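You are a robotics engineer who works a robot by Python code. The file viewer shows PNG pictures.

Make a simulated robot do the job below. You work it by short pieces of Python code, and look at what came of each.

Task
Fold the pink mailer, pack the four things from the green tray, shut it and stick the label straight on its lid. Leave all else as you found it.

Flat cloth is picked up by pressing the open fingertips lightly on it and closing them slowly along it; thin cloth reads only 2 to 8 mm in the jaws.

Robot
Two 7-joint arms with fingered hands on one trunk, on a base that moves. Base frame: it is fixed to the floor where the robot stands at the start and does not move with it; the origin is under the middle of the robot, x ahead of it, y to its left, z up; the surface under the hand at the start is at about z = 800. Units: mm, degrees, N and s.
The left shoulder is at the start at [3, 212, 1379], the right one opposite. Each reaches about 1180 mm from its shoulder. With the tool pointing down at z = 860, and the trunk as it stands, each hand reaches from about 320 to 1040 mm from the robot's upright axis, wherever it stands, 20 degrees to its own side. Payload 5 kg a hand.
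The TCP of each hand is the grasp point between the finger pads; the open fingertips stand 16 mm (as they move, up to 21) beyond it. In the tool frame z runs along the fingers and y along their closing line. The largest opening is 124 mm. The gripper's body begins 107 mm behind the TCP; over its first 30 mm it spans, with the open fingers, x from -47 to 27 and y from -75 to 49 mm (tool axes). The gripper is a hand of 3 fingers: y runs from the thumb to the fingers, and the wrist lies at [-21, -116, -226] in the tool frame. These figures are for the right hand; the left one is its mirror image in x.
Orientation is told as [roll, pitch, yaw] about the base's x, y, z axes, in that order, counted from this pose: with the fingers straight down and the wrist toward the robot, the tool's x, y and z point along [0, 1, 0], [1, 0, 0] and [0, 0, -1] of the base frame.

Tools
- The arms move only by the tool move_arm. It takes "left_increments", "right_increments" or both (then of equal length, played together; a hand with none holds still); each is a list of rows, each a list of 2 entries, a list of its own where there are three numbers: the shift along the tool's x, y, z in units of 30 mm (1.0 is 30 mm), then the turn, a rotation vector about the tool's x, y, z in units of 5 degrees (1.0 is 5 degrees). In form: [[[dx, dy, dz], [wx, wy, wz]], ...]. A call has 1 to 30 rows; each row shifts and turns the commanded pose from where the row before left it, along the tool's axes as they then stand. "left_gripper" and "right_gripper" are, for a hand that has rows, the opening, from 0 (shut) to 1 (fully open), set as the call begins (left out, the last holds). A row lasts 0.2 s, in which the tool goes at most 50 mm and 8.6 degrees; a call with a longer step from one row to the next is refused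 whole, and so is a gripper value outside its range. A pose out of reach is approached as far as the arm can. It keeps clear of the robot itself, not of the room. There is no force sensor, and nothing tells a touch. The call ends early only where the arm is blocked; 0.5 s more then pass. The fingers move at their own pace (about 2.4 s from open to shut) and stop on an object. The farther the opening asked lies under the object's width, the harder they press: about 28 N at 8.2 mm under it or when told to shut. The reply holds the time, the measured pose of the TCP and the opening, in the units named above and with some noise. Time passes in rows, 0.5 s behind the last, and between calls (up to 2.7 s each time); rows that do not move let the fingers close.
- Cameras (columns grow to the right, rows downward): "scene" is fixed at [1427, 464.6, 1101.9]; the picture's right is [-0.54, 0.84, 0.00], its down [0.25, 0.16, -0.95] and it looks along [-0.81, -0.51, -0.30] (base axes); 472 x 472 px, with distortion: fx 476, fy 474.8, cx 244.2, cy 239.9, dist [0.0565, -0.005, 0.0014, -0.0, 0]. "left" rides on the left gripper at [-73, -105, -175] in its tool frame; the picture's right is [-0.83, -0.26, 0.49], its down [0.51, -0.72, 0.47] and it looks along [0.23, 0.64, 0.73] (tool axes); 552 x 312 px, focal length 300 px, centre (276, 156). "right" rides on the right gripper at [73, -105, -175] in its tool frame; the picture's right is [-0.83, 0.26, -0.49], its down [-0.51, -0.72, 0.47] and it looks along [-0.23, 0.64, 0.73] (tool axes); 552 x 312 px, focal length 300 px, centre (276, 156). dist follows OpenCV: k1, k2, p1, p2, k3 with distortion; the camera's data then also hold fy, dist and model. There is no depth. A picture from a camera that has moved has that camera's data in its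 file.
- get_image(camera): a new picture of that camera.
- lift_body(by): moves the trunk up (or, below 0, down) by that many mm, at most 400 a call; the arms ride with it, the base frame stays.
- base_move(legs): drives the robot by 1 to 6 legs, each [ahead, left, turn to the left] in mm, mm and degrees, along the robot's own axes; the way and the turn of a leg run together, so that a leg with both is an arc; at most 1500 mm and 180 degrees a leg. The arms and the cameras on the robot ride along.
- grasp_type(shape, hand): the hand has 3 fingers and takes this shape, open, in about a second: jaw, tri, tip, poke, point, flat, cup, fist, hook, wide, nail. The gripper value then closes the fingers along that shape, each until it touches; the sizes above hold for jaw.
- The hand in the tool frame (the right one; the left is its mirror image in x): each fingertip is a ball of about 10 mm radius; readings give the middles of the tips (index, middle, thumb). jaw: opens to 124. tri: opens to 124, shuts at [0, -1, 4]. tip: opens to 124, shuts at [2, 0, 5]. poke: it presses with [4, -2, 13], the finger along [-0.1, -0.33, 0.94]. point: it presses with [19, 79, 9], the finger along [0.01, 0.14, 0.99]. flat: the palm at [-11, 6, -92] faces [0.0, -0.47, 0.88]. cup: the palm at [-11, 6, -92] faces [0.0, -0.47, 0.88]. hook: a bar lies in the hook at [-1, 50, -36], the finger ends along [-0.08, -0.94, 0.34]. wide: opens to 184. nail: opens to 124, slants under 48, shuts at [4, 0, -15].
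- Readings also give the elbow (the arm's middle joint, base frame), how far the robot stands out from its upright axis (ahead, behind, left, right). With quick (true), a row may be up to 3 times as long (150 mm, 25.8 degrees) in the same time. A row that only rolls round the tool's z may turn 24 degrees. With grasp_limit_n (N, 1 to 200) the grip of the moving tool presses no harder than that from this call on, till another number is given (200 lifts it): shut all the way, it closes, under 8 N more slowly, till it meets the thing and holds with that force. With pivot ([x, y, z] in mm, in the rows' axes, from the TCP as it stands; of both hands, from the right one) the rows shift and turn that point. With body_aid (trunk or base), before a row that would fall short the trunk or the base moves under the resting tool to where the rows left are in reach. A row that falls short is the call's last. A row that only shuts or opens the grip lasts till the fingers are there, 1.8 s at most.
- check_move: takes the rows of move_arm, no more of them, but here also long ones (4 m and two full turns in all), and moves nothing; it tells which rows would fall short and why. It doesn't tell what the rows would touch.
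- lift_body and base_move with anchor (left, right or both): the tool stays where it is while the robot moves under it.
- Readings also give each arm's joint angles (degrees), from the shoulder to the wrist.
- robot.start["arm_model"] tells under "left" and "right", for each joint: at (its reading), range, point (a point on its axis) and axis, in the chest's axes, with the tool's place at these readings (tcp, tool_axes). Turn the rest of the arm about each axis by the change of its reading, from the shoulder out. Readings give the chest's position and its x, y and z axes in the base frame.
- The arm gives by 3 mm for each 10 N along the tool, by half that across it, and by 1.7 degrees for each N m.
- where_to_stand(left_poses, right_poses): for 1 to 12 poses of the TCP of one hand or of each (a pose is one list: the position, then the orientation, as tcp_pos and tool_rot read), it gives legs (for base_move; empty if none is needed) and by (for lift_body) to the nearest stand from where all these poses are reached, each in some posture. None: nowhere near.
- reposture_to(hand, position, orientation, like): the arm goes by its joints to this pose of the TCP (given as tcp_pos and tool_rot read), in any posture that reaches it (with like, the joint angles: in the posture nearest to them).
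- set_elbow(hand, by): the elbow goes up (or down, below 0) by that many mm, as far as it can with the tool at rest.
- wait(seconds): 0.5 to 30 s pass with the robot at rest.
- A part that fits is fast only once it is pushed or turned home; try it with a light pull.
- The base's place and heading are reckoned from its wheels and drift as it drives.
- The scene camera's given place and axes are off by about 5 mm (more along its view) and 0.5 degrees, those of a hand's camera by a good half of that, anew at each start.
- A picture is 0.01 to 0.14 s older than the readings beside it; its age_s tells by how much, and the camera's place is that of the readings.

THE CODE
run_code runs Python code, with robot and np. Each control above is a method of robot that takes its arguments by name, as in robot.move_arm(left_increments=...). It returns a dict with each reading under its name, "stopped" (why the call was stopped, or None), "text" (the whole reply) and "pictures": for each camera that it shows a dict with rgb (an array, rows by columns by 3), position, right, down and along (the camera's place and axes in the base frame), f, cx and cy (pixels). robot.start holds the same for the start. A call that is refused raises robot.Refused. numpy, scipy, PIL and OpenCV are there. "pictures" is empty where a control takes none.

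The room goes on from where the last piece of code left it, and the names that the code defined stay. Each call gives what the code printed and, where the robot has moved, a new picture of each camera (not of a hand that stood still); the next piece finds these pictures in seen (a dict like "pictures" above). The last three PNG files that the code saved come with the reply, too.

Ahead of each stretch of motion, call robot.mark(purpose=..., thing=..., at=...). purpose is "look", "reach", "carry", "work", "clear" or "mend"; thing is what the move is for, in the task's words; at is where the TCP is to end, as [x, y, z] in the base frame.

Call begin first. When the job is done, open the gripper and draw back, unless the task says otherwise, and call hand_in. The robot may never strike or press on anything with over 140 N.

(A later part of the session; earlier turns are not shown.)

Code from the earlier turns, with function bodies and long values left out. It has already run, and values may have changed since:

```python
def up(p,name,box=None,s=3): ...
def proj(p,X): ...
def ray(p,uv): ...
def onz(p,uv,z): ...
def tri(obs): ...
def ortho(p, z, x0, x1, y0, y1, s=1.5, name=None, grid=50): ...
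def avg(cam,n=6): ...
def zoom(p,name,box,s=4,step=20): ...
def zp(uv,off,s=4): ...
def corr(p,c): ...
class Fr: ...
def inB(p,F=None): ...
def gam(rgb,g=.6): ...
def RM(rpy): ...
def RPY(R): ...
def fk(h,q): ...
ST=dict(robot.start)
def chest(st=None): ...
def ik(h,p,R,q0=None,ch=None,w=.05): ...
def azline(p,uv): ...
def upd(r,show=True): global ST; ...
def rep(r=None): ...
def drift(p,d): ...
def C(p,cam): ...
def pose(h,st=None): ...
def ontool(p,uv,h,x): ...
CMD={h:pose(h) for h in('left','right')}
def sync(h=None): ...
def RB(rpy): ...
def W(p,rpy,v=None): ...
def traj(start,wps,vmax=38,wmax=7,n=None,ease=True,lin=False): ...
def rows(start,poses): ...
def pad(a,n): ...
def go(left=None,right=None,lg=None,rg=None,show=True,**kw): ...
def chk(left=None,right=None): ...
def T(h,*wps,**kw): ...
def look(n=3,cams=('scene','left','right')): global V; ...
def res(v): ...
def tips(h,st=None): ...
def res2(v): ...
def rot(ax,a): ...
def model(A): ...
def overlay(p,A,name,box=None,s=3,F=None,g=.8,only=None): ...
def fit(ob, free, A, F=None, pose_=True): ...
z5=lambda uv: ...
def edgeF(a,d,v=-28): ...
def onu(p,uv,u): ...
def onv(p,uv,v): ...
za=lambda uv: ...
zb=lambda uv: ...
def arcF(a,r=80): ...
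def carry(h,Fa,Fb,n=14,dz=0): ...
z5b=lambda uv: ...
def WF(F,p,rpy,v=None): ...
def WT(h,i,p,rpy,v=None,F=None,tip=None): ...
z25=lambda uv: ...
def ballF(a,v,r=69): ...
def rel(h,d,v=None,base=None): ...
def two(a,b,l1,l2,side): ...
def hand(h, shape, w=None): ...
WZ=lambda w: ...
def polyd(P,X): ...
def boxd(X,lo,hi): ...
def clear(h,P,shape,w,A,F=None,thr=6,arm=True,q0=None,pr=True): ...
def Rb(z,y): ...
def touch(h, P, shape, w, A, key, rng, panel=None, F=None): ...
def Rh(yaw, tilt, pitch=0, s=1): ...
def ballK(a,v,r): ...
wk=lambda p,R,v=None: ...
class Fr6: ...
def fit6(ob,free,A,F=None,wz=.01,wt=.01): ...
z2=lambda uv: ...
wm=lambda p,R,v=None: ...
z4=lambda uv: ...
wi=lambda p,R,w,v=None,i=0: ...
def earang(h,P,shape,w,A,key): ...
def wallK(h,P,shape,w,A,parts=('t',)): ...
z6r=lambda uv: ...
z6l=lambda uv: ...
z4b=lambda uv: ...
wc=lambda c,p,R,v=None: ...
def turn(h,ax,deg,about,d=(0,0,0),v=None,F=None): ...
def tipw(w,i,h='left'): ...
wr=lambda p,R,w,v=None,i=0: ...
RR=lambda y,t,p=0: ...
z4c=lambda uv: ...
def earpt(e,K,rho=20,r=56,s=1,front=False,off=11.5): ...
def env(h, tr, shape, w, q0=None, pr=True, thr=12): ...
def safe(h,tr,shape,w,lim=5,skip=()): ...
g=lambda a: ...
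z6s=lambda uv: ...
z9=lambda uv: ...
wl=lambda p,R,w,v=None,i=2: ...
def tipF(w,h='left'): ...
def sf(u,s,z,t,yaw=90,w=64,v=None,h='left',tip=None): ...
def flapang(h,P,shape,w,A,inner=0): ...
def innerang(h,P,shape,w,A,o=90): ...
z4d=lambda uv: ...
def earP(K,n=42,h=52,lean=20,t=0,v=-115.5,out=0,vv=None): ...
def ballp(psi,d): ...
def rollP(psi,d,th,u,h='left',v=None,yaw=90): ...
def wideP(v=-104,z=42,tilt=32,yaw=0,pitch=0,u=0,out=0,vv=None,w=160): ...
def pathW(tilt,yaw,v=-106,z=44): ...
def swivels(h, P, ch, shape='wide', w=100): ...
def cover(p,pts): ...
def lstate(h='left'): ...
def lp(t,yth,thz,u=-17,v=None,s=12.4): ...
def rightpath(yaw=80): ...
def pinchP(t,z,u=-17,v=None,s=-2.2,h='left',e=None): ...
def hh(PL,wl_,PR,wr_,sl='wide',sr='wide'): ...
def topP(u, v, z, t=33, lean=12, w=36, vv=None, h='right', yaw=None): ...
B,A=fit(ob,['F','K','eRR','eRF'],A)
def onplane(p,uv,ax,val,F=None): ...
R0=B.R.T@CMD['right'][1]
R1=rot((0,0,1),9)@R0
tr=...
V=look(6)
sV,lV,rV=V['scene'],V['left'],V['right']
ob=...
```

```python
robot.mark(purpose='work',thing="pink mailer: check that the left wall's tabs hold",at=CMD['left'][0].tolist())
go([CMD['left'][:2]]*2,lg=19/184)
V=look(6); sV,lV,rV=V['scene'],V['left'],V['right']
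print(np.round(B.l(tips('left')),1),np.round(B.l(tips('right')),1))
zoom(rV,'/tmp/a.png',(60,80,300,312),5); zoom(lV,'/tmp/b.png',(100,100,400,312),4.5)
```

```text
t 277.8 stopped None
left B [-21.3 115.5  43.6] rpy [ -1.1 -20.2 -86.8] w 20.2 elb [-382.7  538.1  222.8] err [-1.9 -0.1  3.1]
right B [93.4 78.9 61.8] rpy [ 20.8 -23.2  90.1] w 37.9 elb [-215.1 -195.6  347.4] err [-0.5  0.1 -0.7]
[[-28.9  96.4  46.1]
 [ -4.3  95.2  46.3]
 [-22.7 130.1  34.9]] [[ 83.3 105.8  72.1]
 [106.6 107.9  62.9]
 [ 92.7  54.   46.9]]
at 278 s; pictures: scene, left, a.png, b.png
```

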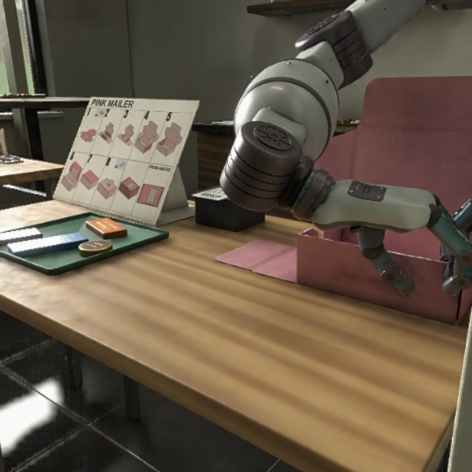

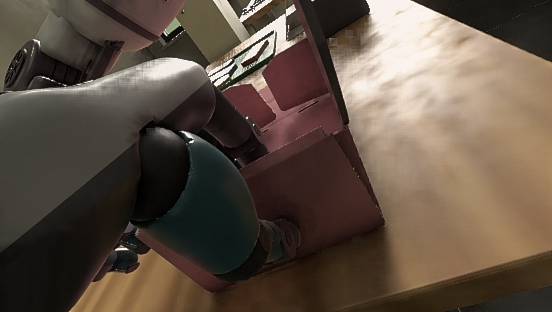

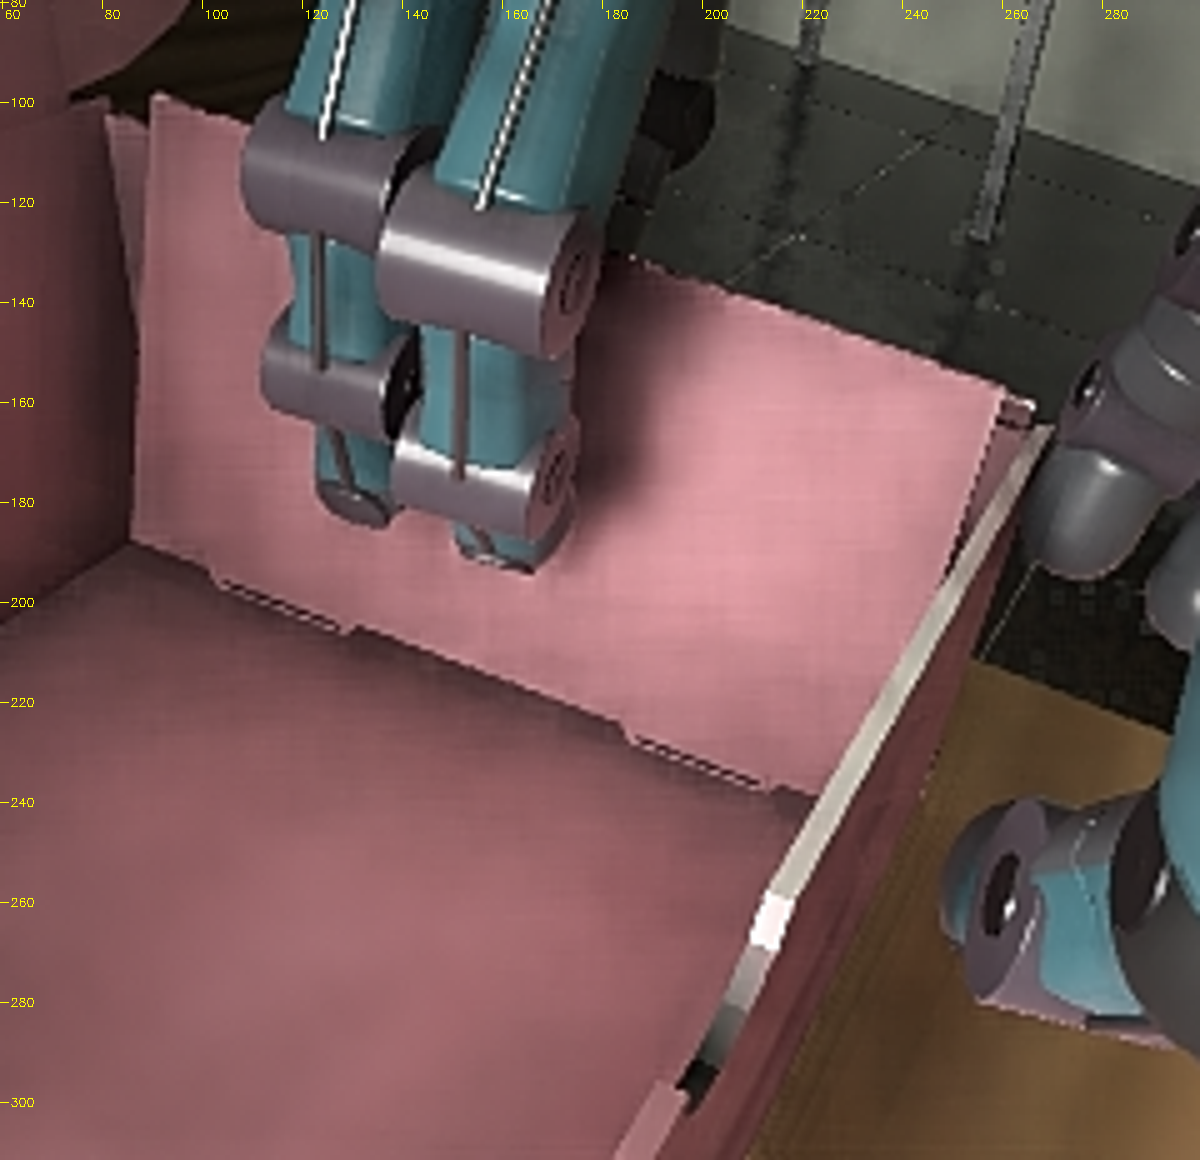

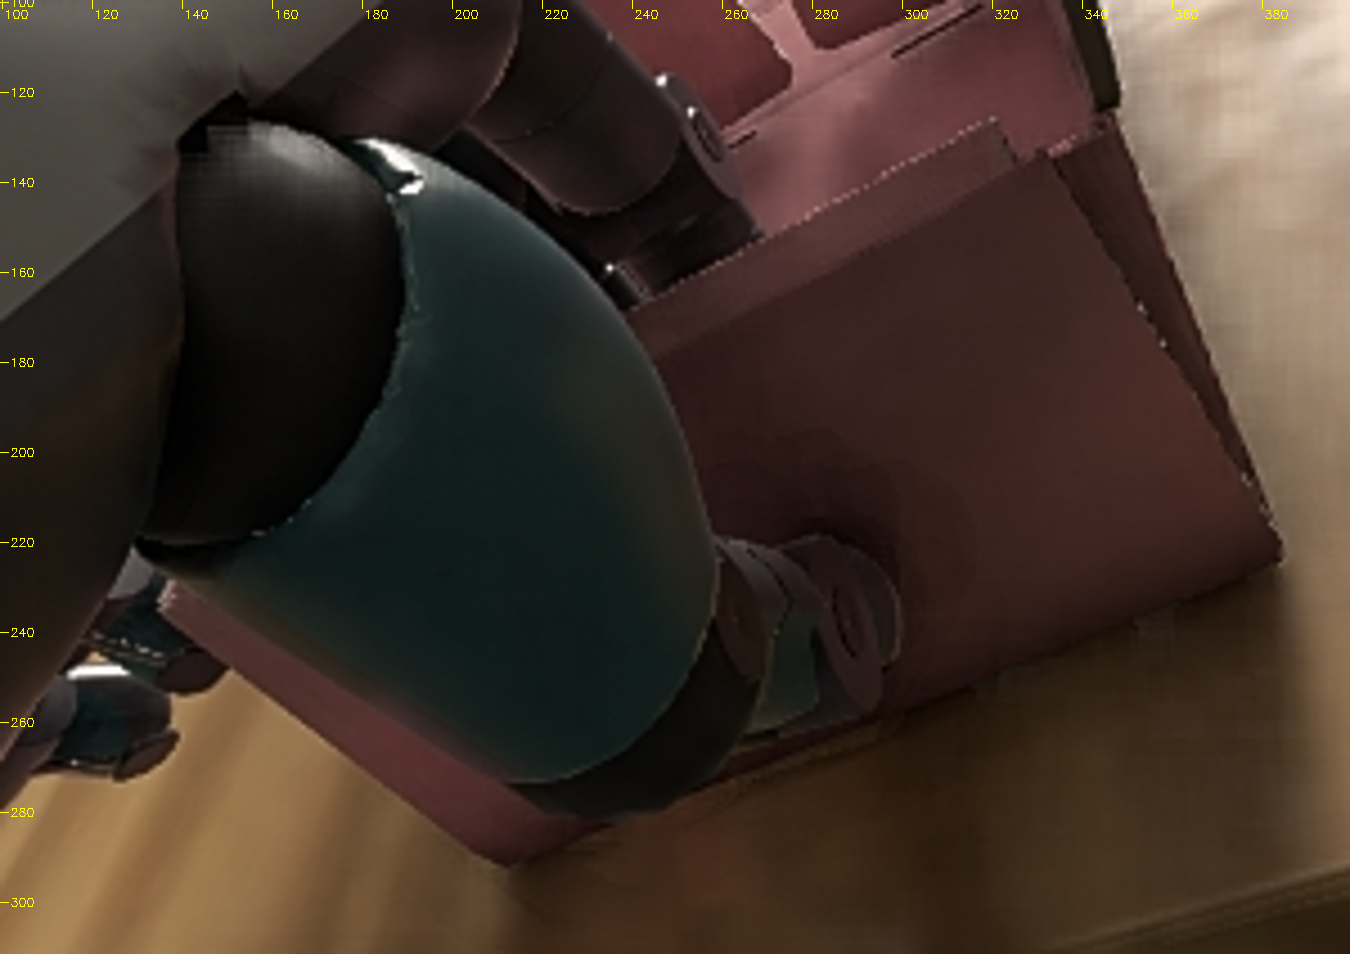

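```python
tr=T('right',rel('right',(-4.5,0,0),v=2),n=3)
robot.mark(purpose='work',thing="pink mailer: push the front wall upright",at=tr[-1][0].tolist())
go(None,tr,show=False)
go([CMD['left'][:2]]*9,lg=0,grasp_limit_n=8)
V=look(6); sV,lV,rV=V['scene'],V['left'],V['right']
print(np.round(B.l(tips('left')),1),np.round(B.l(tips('right')),1))
zoom(rV,'/tmp/a.png',(60,80,300,312),5); zoom(lV,'/tmp/b.png',(100,100,400,312),4.5); zoom(sV,'/tmp/c.png',(200,190,472,335),5)
```

```text
t 281.3 stopped None
left B [-21.1 115.1  43.3] rpy [ -1.2 -20.2 -86.8] w 14.9 elb [-382.7  538.1  222.8] err [-1.7 -0.5  2.8]
right B [89.5 78.4 61.6] rpy [ 20.8 -23.2  90.1] w 37.8 elb [-218.7 -203.6  347.7] err [ 0.1 -0.4 -0.9]
[[-29.6 100.5  44.3]
 [ -4.3  98.6  45.1]
 [-22.2 128.   37.1]] [[ 80.2 103.5  71.7]
 [102.7 107.3  62.7]
 [ 88.8  53.5  46.7]]
at 281 s; pictures: scene, right, left, a.png, b.png, c.png
```

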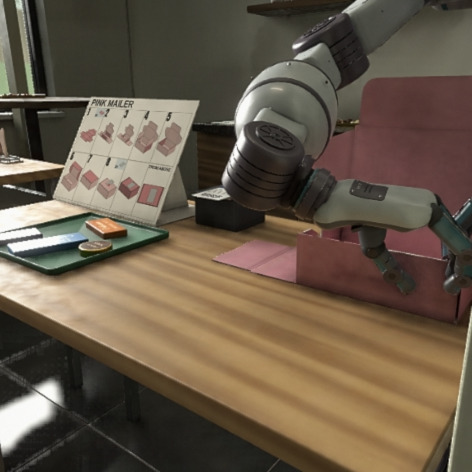

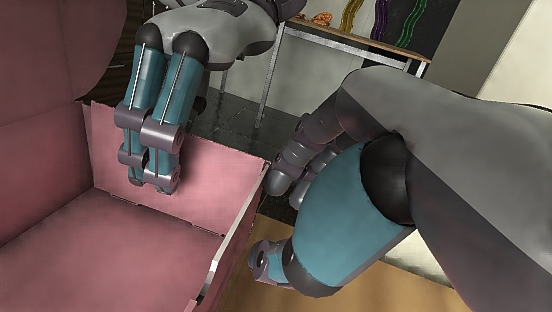

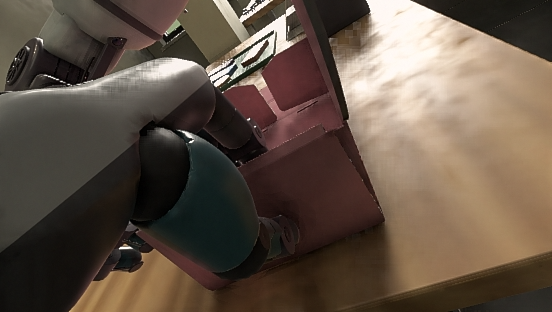

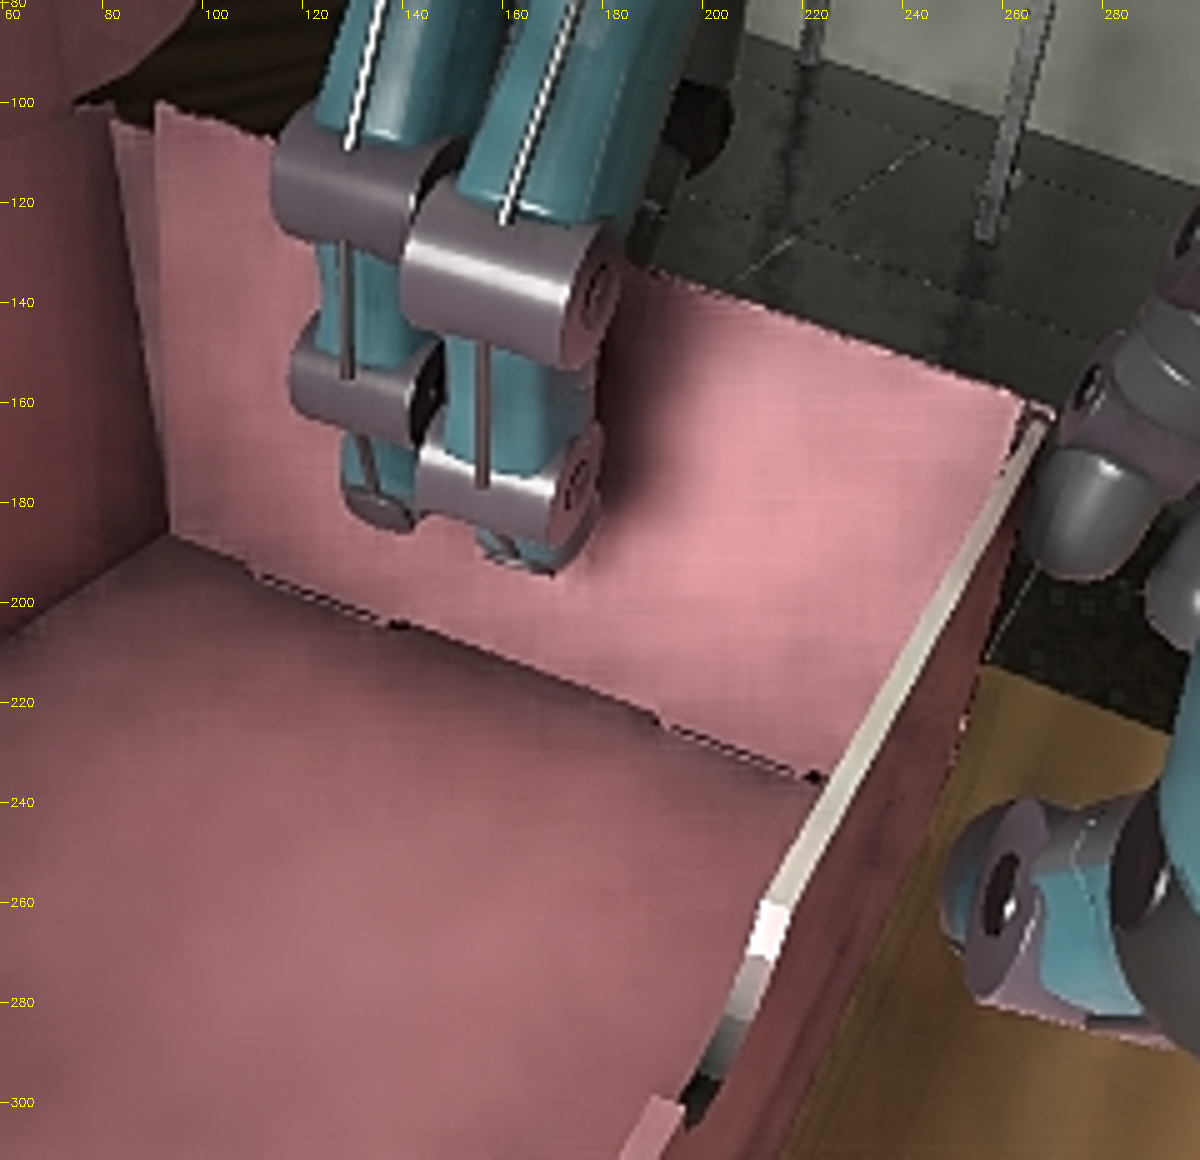

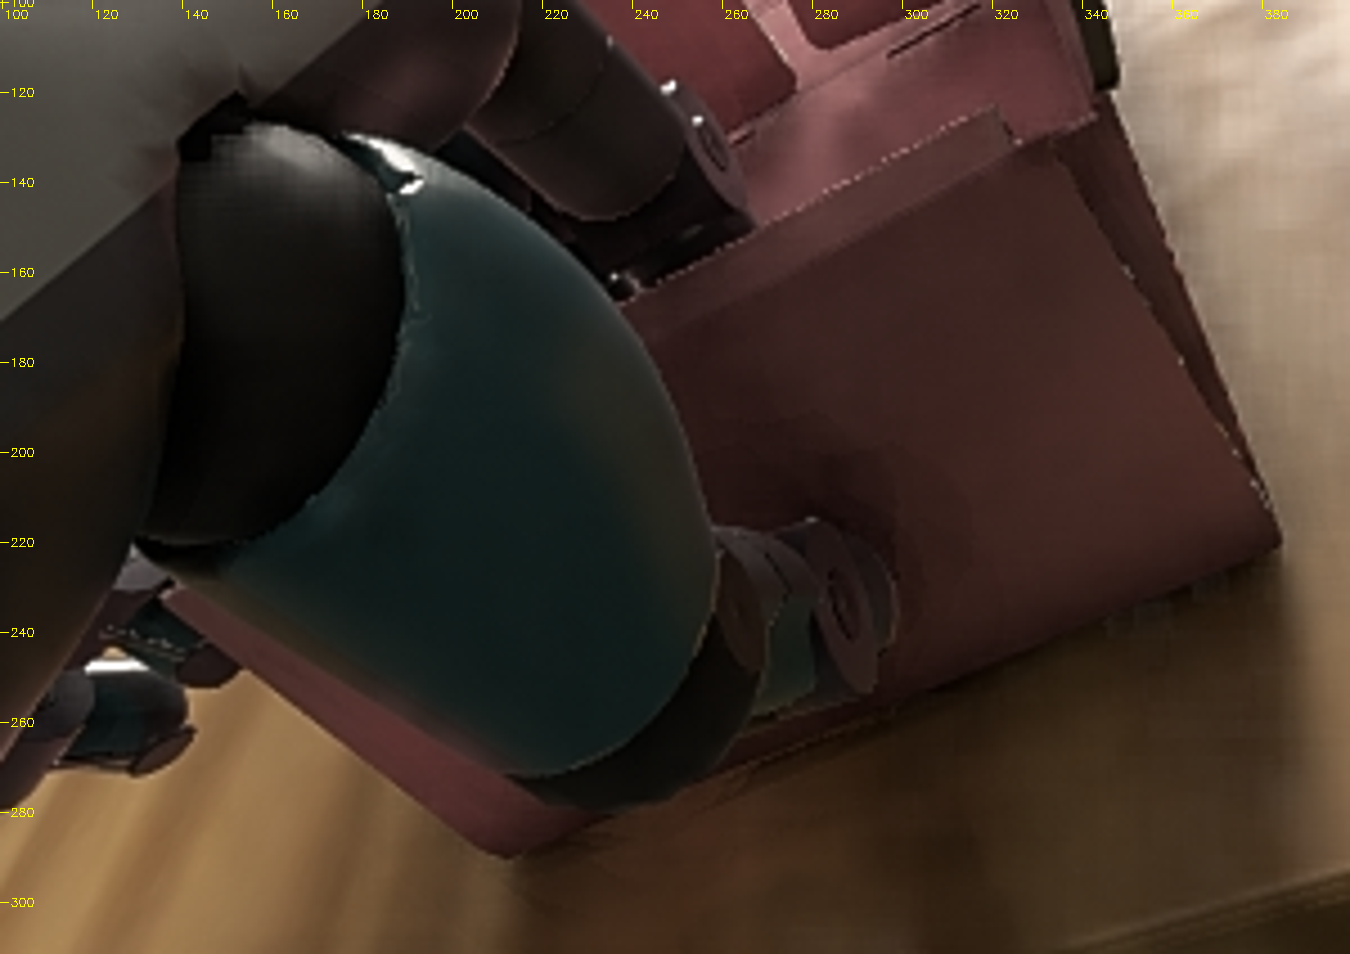

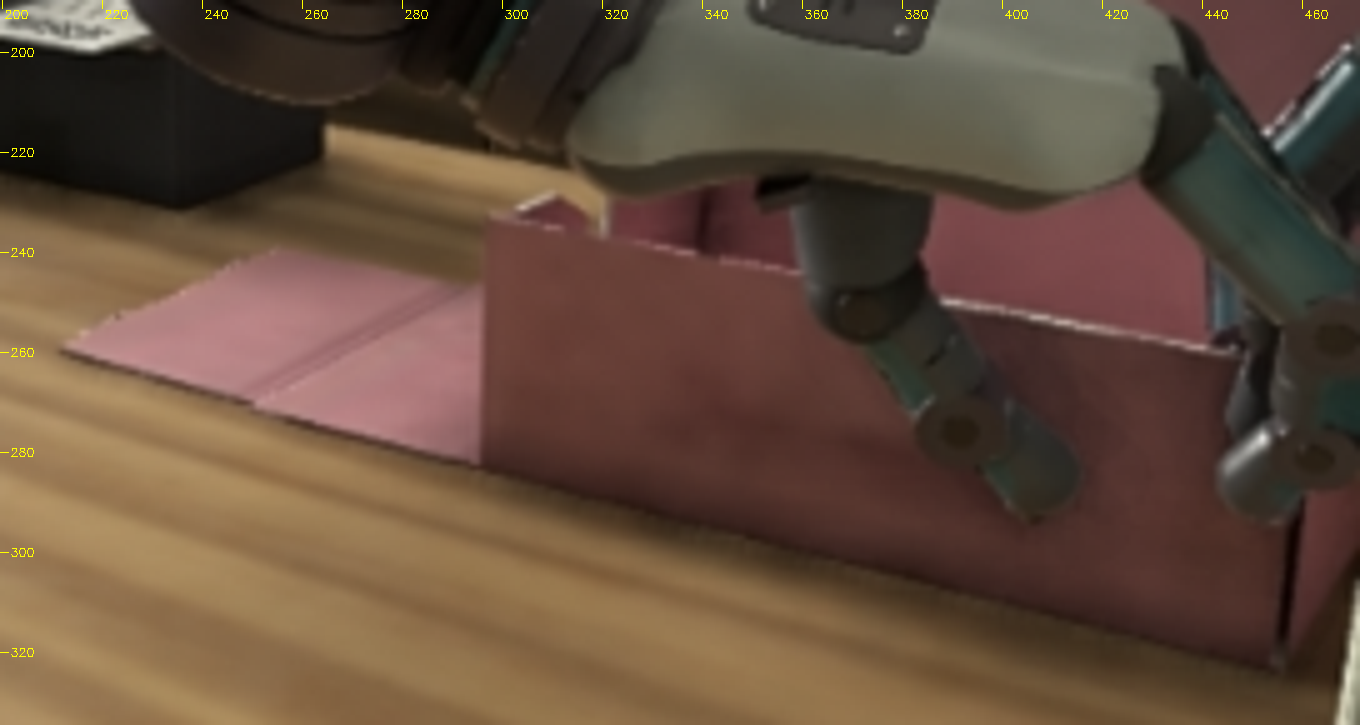

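```python
ob=[(lV,'base',(-78,117.5),(384,220)),(lV,'base',(78,117.5),(212,290)),(lV,'oL',(-77.5,201),(332,130)),(lV,'K',(-161,114.5),(345,120)),(sV,'F',(159.5,-114.5),(297.5,233)),(sV,'F',(78,-116),(296,282)),(sV,'F',(78,115),(455,323.5)),(sV,'base',(70.5,-287.5),(212,259.5)),(sV,'base',(-70.5,-287.5),(254.5,239)),(rV,'base',(-76.6,113),(93,186.5))]
B,A=fit(ob,['F','K'],A); A['K']=85
go([CMD['left'][:2]]*5,show=False); print(ST['left_grip_width'],ST['left_fingertips'])
R1=B.R.T@CMD['right'][1]; p=B.l(CMD['right'][0])
tr=T('right',W(p+[10,0,3],R1,10),W(p+[12,-12,58],R1,25),W((45,-40,140),[18,-12,90],35),earP(85,lean=15,v=-116,out=62,vv=25))
for k,P in enumerate(tr): clear('right',P,'wide',36,A,thr=6,arm=False)
clear('right',tr[-1],'wide',36,A,thr=12); safe('right',tr,'wide',36)
```

```text
fit [729.6 283.4 803.1] -1.85 {'F': 91.5, 'K': 84.3} res [ 2.7 -1.4 -1.2  1.8 -0.5 -0.4  0.3  0.8  0.1  0.2 -1.7  0.8 -3.2 -0.2 -0.5  0.3  0.6  0.8  1.  -0.6]
14.9 [[-9.2, 13.6, 4.1], [15.9, 17.0, 4.0], [-0.4, -14.3, 1.4]]
    
    
    
    
    
    
    
    
    
    
    
    
    
    q [63, 53, -72, 91, 108, -68, -59] e 0.1 elbTB [-383, -382, 412]
right {} q [65, 53, -75, 91, 109, -67, -60]
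at 282 s; pictures: scene
```

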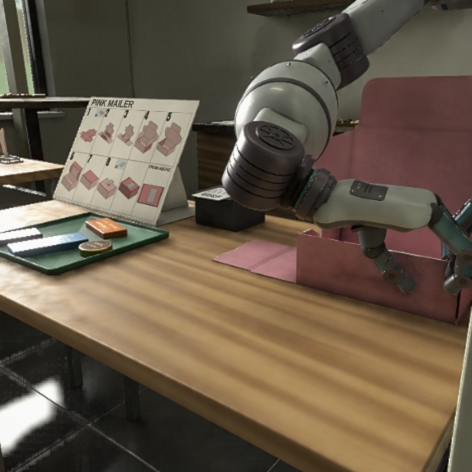

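```python
go([CMD['left'][:2]]*5,grasp_limit_n=13,show=False); print(ST['left_grip_width'],ST['left_fingertips'])
V=look(6); sV,lV,rV=V['scene'],V['left'],V['right']
zoom(rV,'/tmp/a.png',(60,80,300,312),5)
```

```text
11.8 [[-7.9, 13.0, 3.6], [15.6, 15.6, 3.9], [-0.3, -11.9, 3.1]]
at 284 s; pictures: scene, a.png
```

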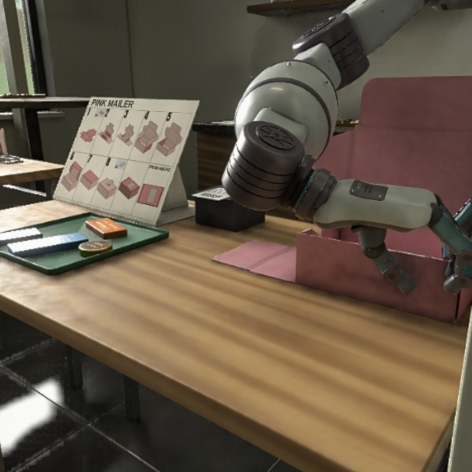

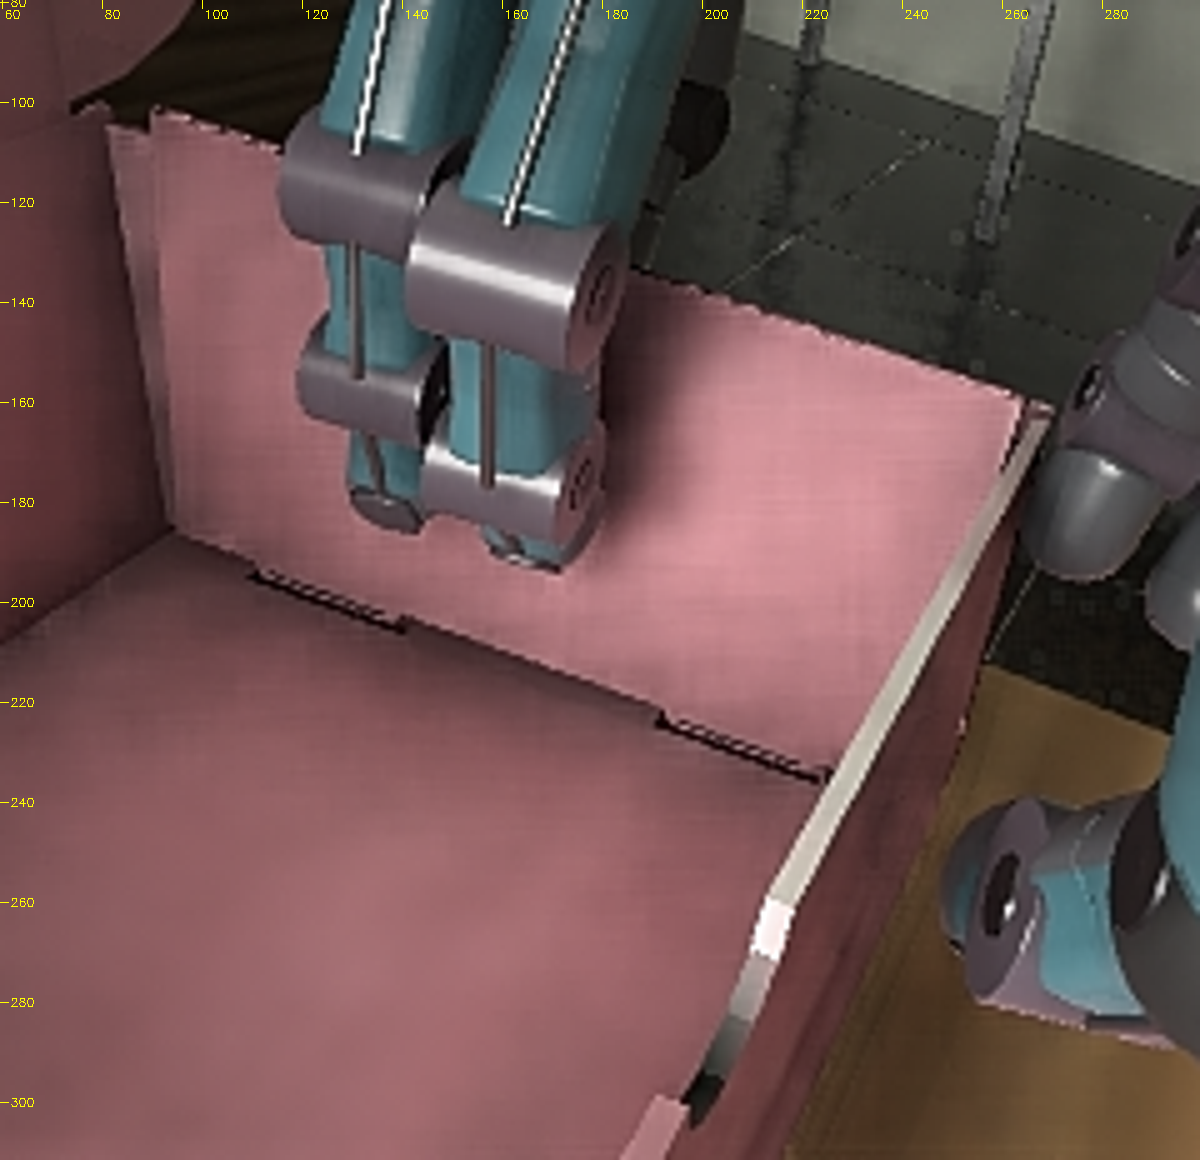

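```python
robot.mark(purpose='reach',thing="pink mailer: its right rear ear",at=tr[-1][0].tolist())
go(None,tr)
V=look(6); sV,lV,rV=V['scene'],V['left'],V['right']
A.update(F=91.5)
overlay(rV,A,'/tmp/a.png',None,2.5); overlay(sV,A,'/tmp/b.png',(200,150,472,335),5)
```

```text
t 286.6 stopped None
left B [-13.3 115.5  43.4] rpy [ -1.3 -19.9 -85.1] w 6.1 elb [-384.3  526.3  225.2] err [-1.7 -0.4  2.9]
right B [ -29.8 -116.4  115.8] rpy [ 9.9  0.  90. ] w 37.8 elb [-328.6 -472.6  425.4] err [ 0.1 -0.4 -0.7]
at 287 s; pictures: scene, right, left, a.png, b.png
```

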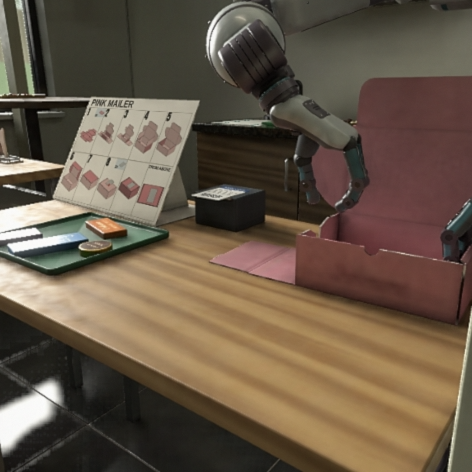

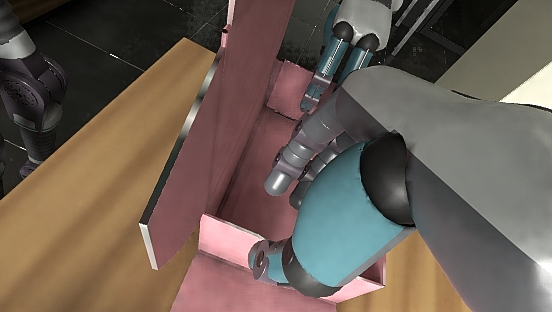

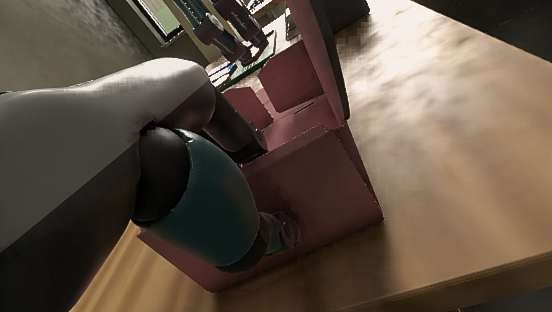

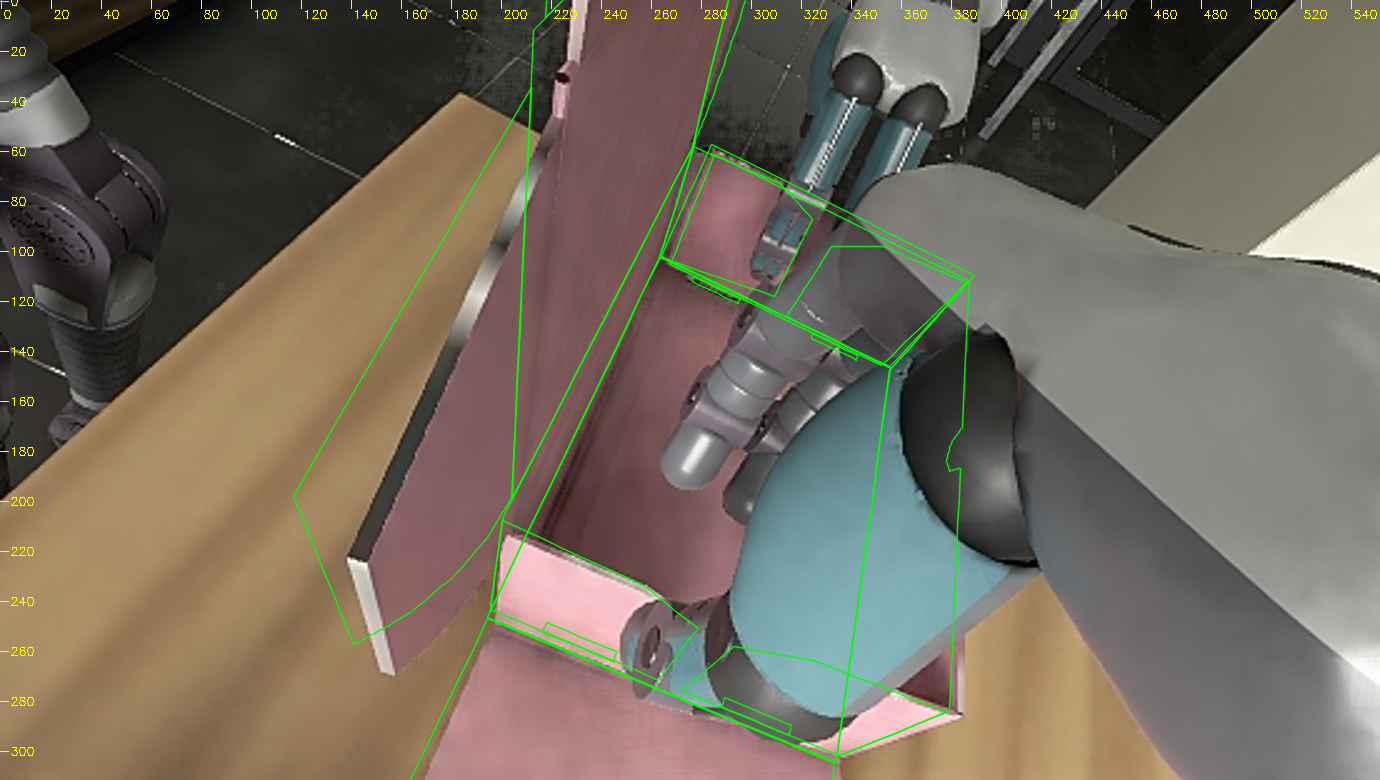

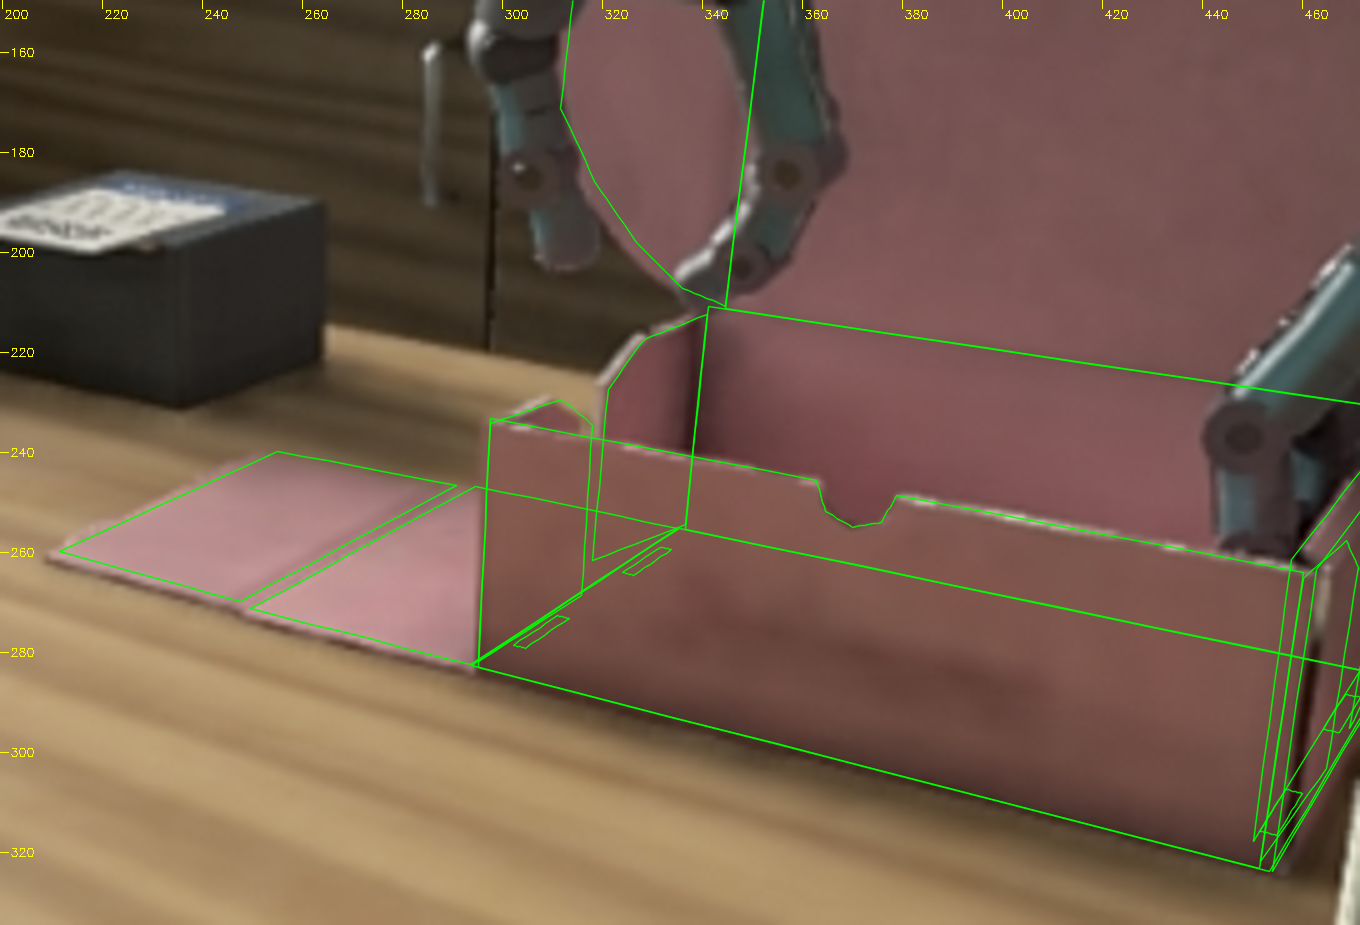

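```python
B=Fr(B.w([2,-1.5,0]),B.yaw+0.4)
tr=T('right',earP(85,lean=15,v=-116,out=20,vv=22),earP(85,lean=15,v=-115.5,vv=10))
robot.mark(purpose='reach',thing="pink mailer: pinch its right rear ear",at=tr[-1][0].tolist())
go(None,tr[:3],show=False)
go(None,pad(tr[3:],7),rg=0,grasp_limit_n=200); print(ST['right_fingertips'])
assert ST['right_grip_width']<8
P1=turn('right',(0,1,0),3,[-78,0,0],d=(0,0,-3),v=2); P2=turn('right',(0,1,0),8,[-78,0,0],d=(0,0,-3),v=2)
tr=T('right',P1,P2,n=6)
robot.mark(purpose='work',thing="pink mailer: tip the back wall upright",at=tr[-1][0].tolist())
go(None,tr)
V=look(6); sV,lV,rV=V['scene'],V['left'],V['right']
A['K']=91
overlay(rV,A,'/tmp/a.png',None,2.5); overlay(sV,A,'/tmp/b.png',(200,60,472,335),4); zoom(lV,'/tmp/c.png',(100,100,400,312),4.5)
```

```text
t 289.6 stopped None
left B [-14.5 117.1  43.4] rpy [ -1.3 -19.9 -85.5] w 6.1 elb [-383.7  532.1  222.1] err [-1.7 -0.4  2.9]
right B [ -41.7 -115.3   55.2] rpy [10.1  0.1 90.2] w 1.4 elb [-337.5 -458.   394.9] err [-1.   0.2 -0.3]
[[8.1, 11.2, 4.8], [-15.4, 6.4, 4.7], [-0.4, -12.5, 3.6]]
t 291.4 stopped None
left B [-16.5 118.3  42.1] rpy [ -1.3 -19.9 -85.5] w 6.6 elb [-386.8  528.5  218.5] err [-3.7  0.7  1.6]
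right B [ -34.3 -115.4   52.9] rpy [17.7 -0.1 90.2] w 1.5 elb [-313.8 -436.9  392.3] err [-1.   0.1  6.2]
at 291 s; pictures: scene, right, a.png, b.png, c.png
```

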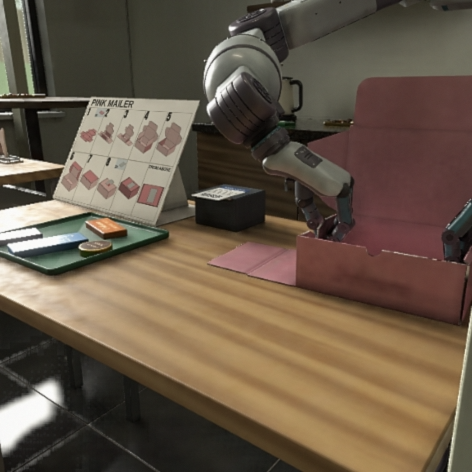

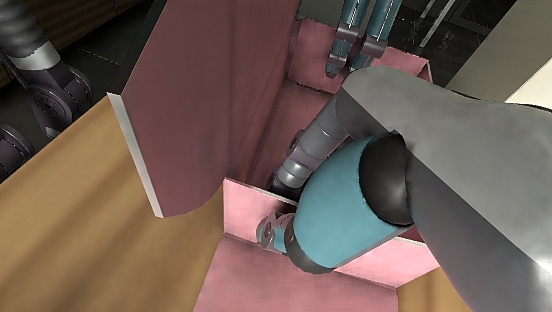

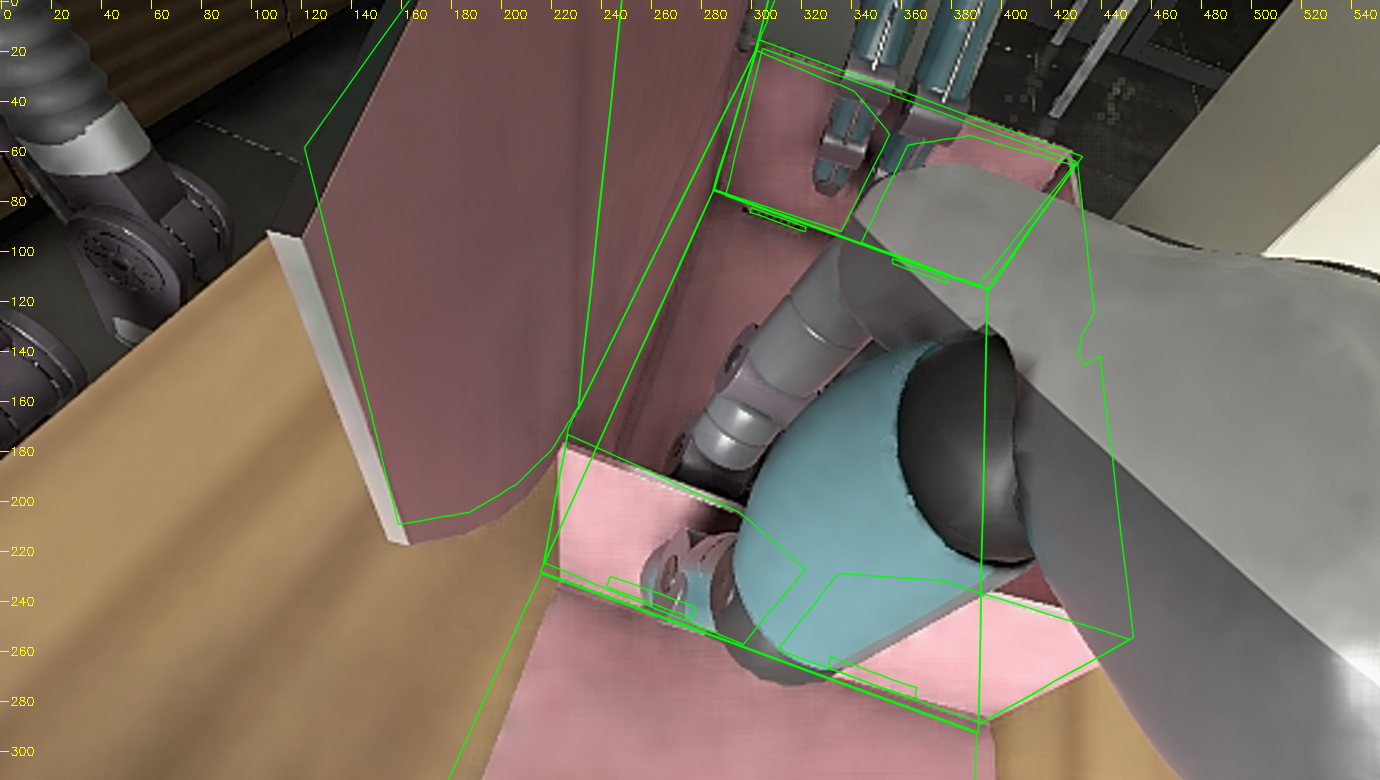

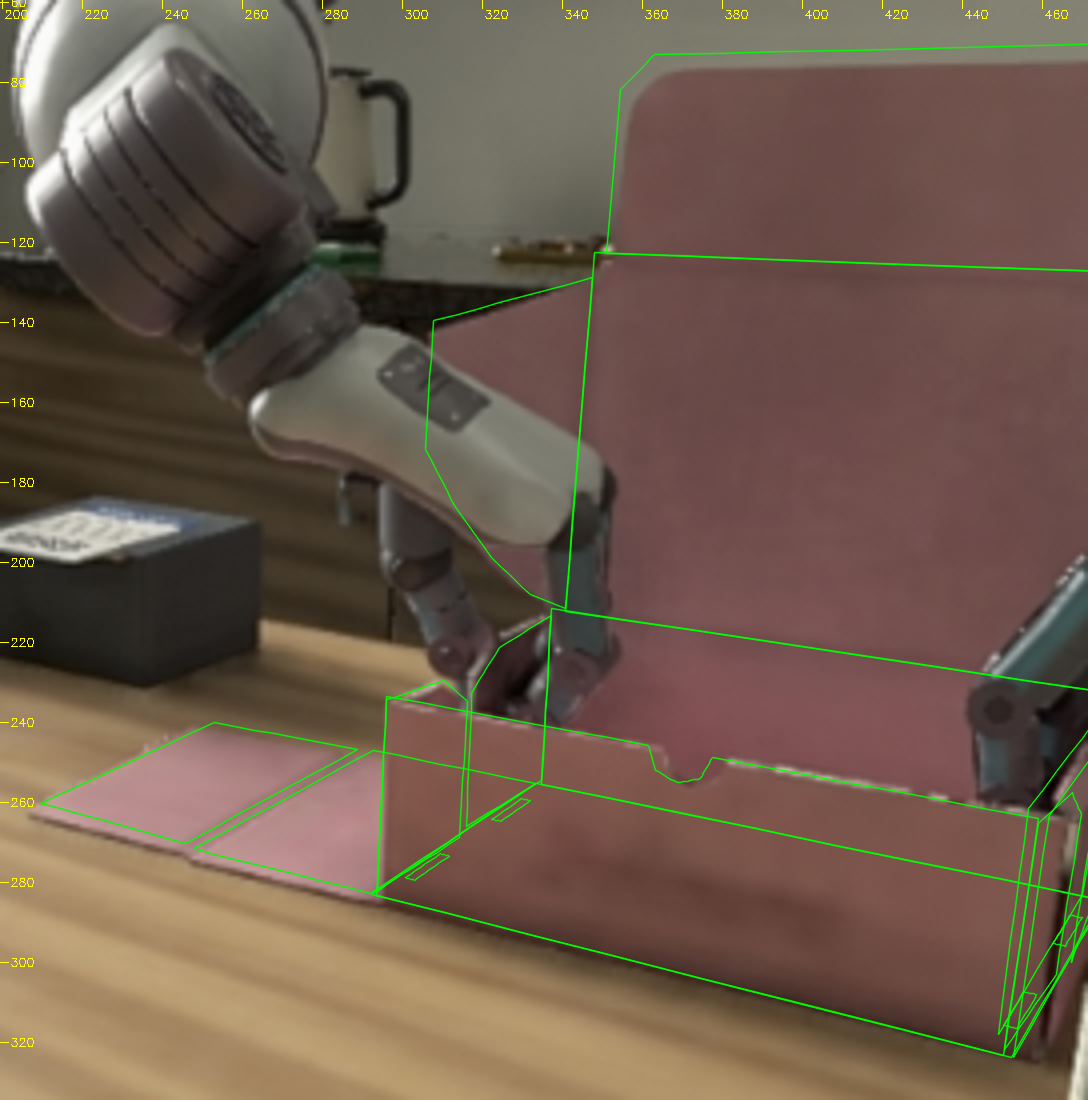

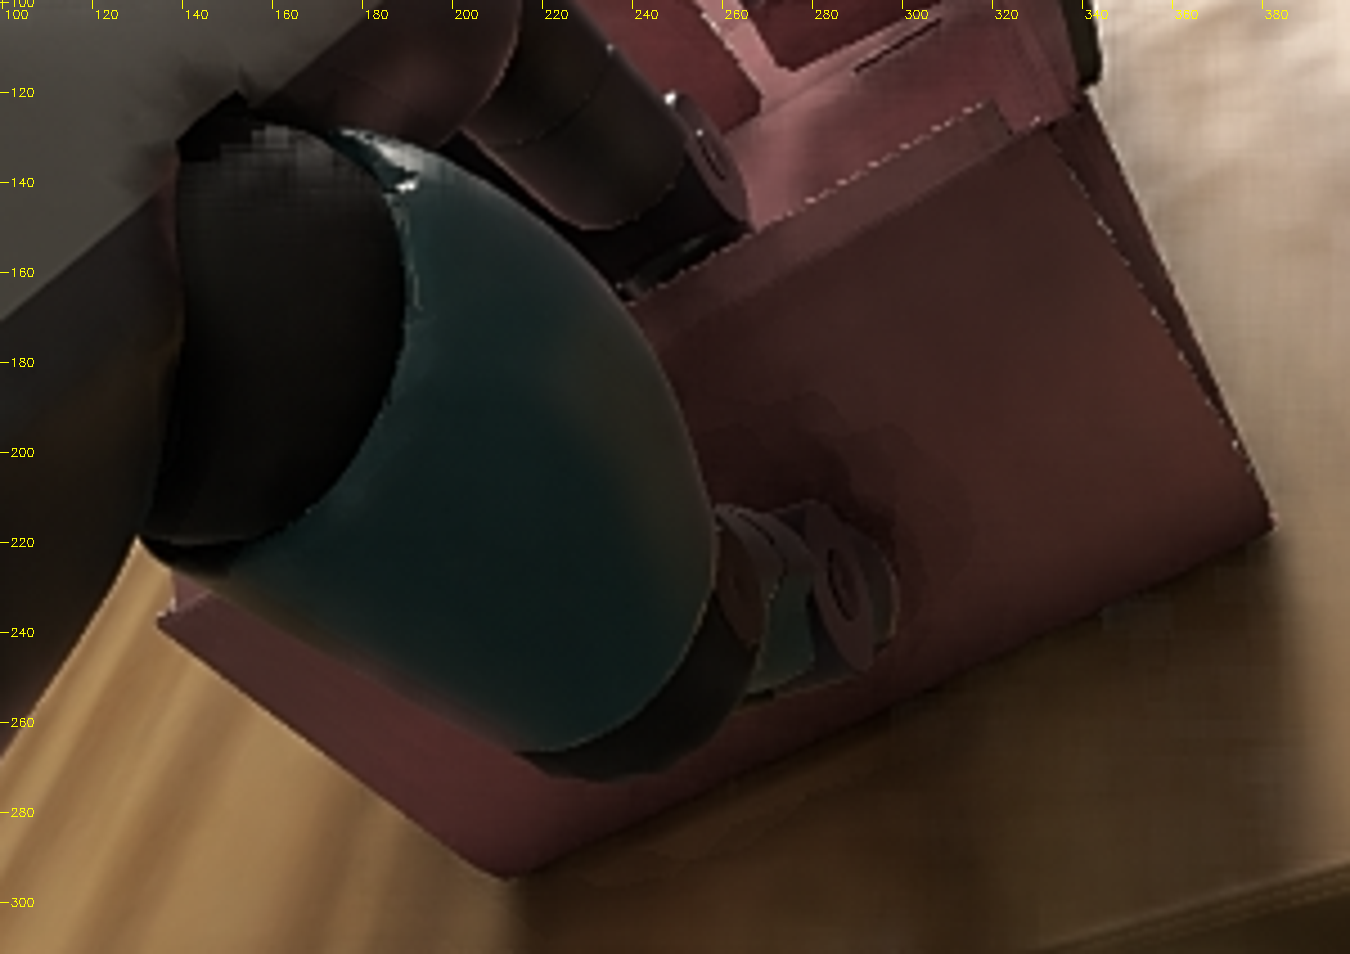

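```python
go([CMD['left'][:2]]*4,grasp_limit_n=6,show=False); print(ST['left_grip_width'],ST['left_fingertips'])
rep()
V=look(6); sV,lV,rV=V['scene'],V['left'],V['right']
zoom(lV,'/tmp/c.png',(100,100,400,312),4.5); zoom(rV,'/tmp/a.png',(270,0,460,130),7)
```

```text
7.6 [[-9.2, 13.6, 4.9], [15.2, 15.2, 4.1], [-0.9, -13.4, 3.2]]
t 292.6 stopped None
left B [-13.7 117.8  43.4] rpy [ -1.2 -20.1 -85.4] w 7.6 elb [-386.8  528.5  218.5] err [-0.9  0.3  2.9]
right B [ -33.9 -115.7   52.8] rpy [17.6 -0.1 90.1] w 1.5 elb [-313.5 -437.7  392. ] err [-0.6 -0.2  6.1]
at 293 s; pictures: scene, c.png, a.png
```

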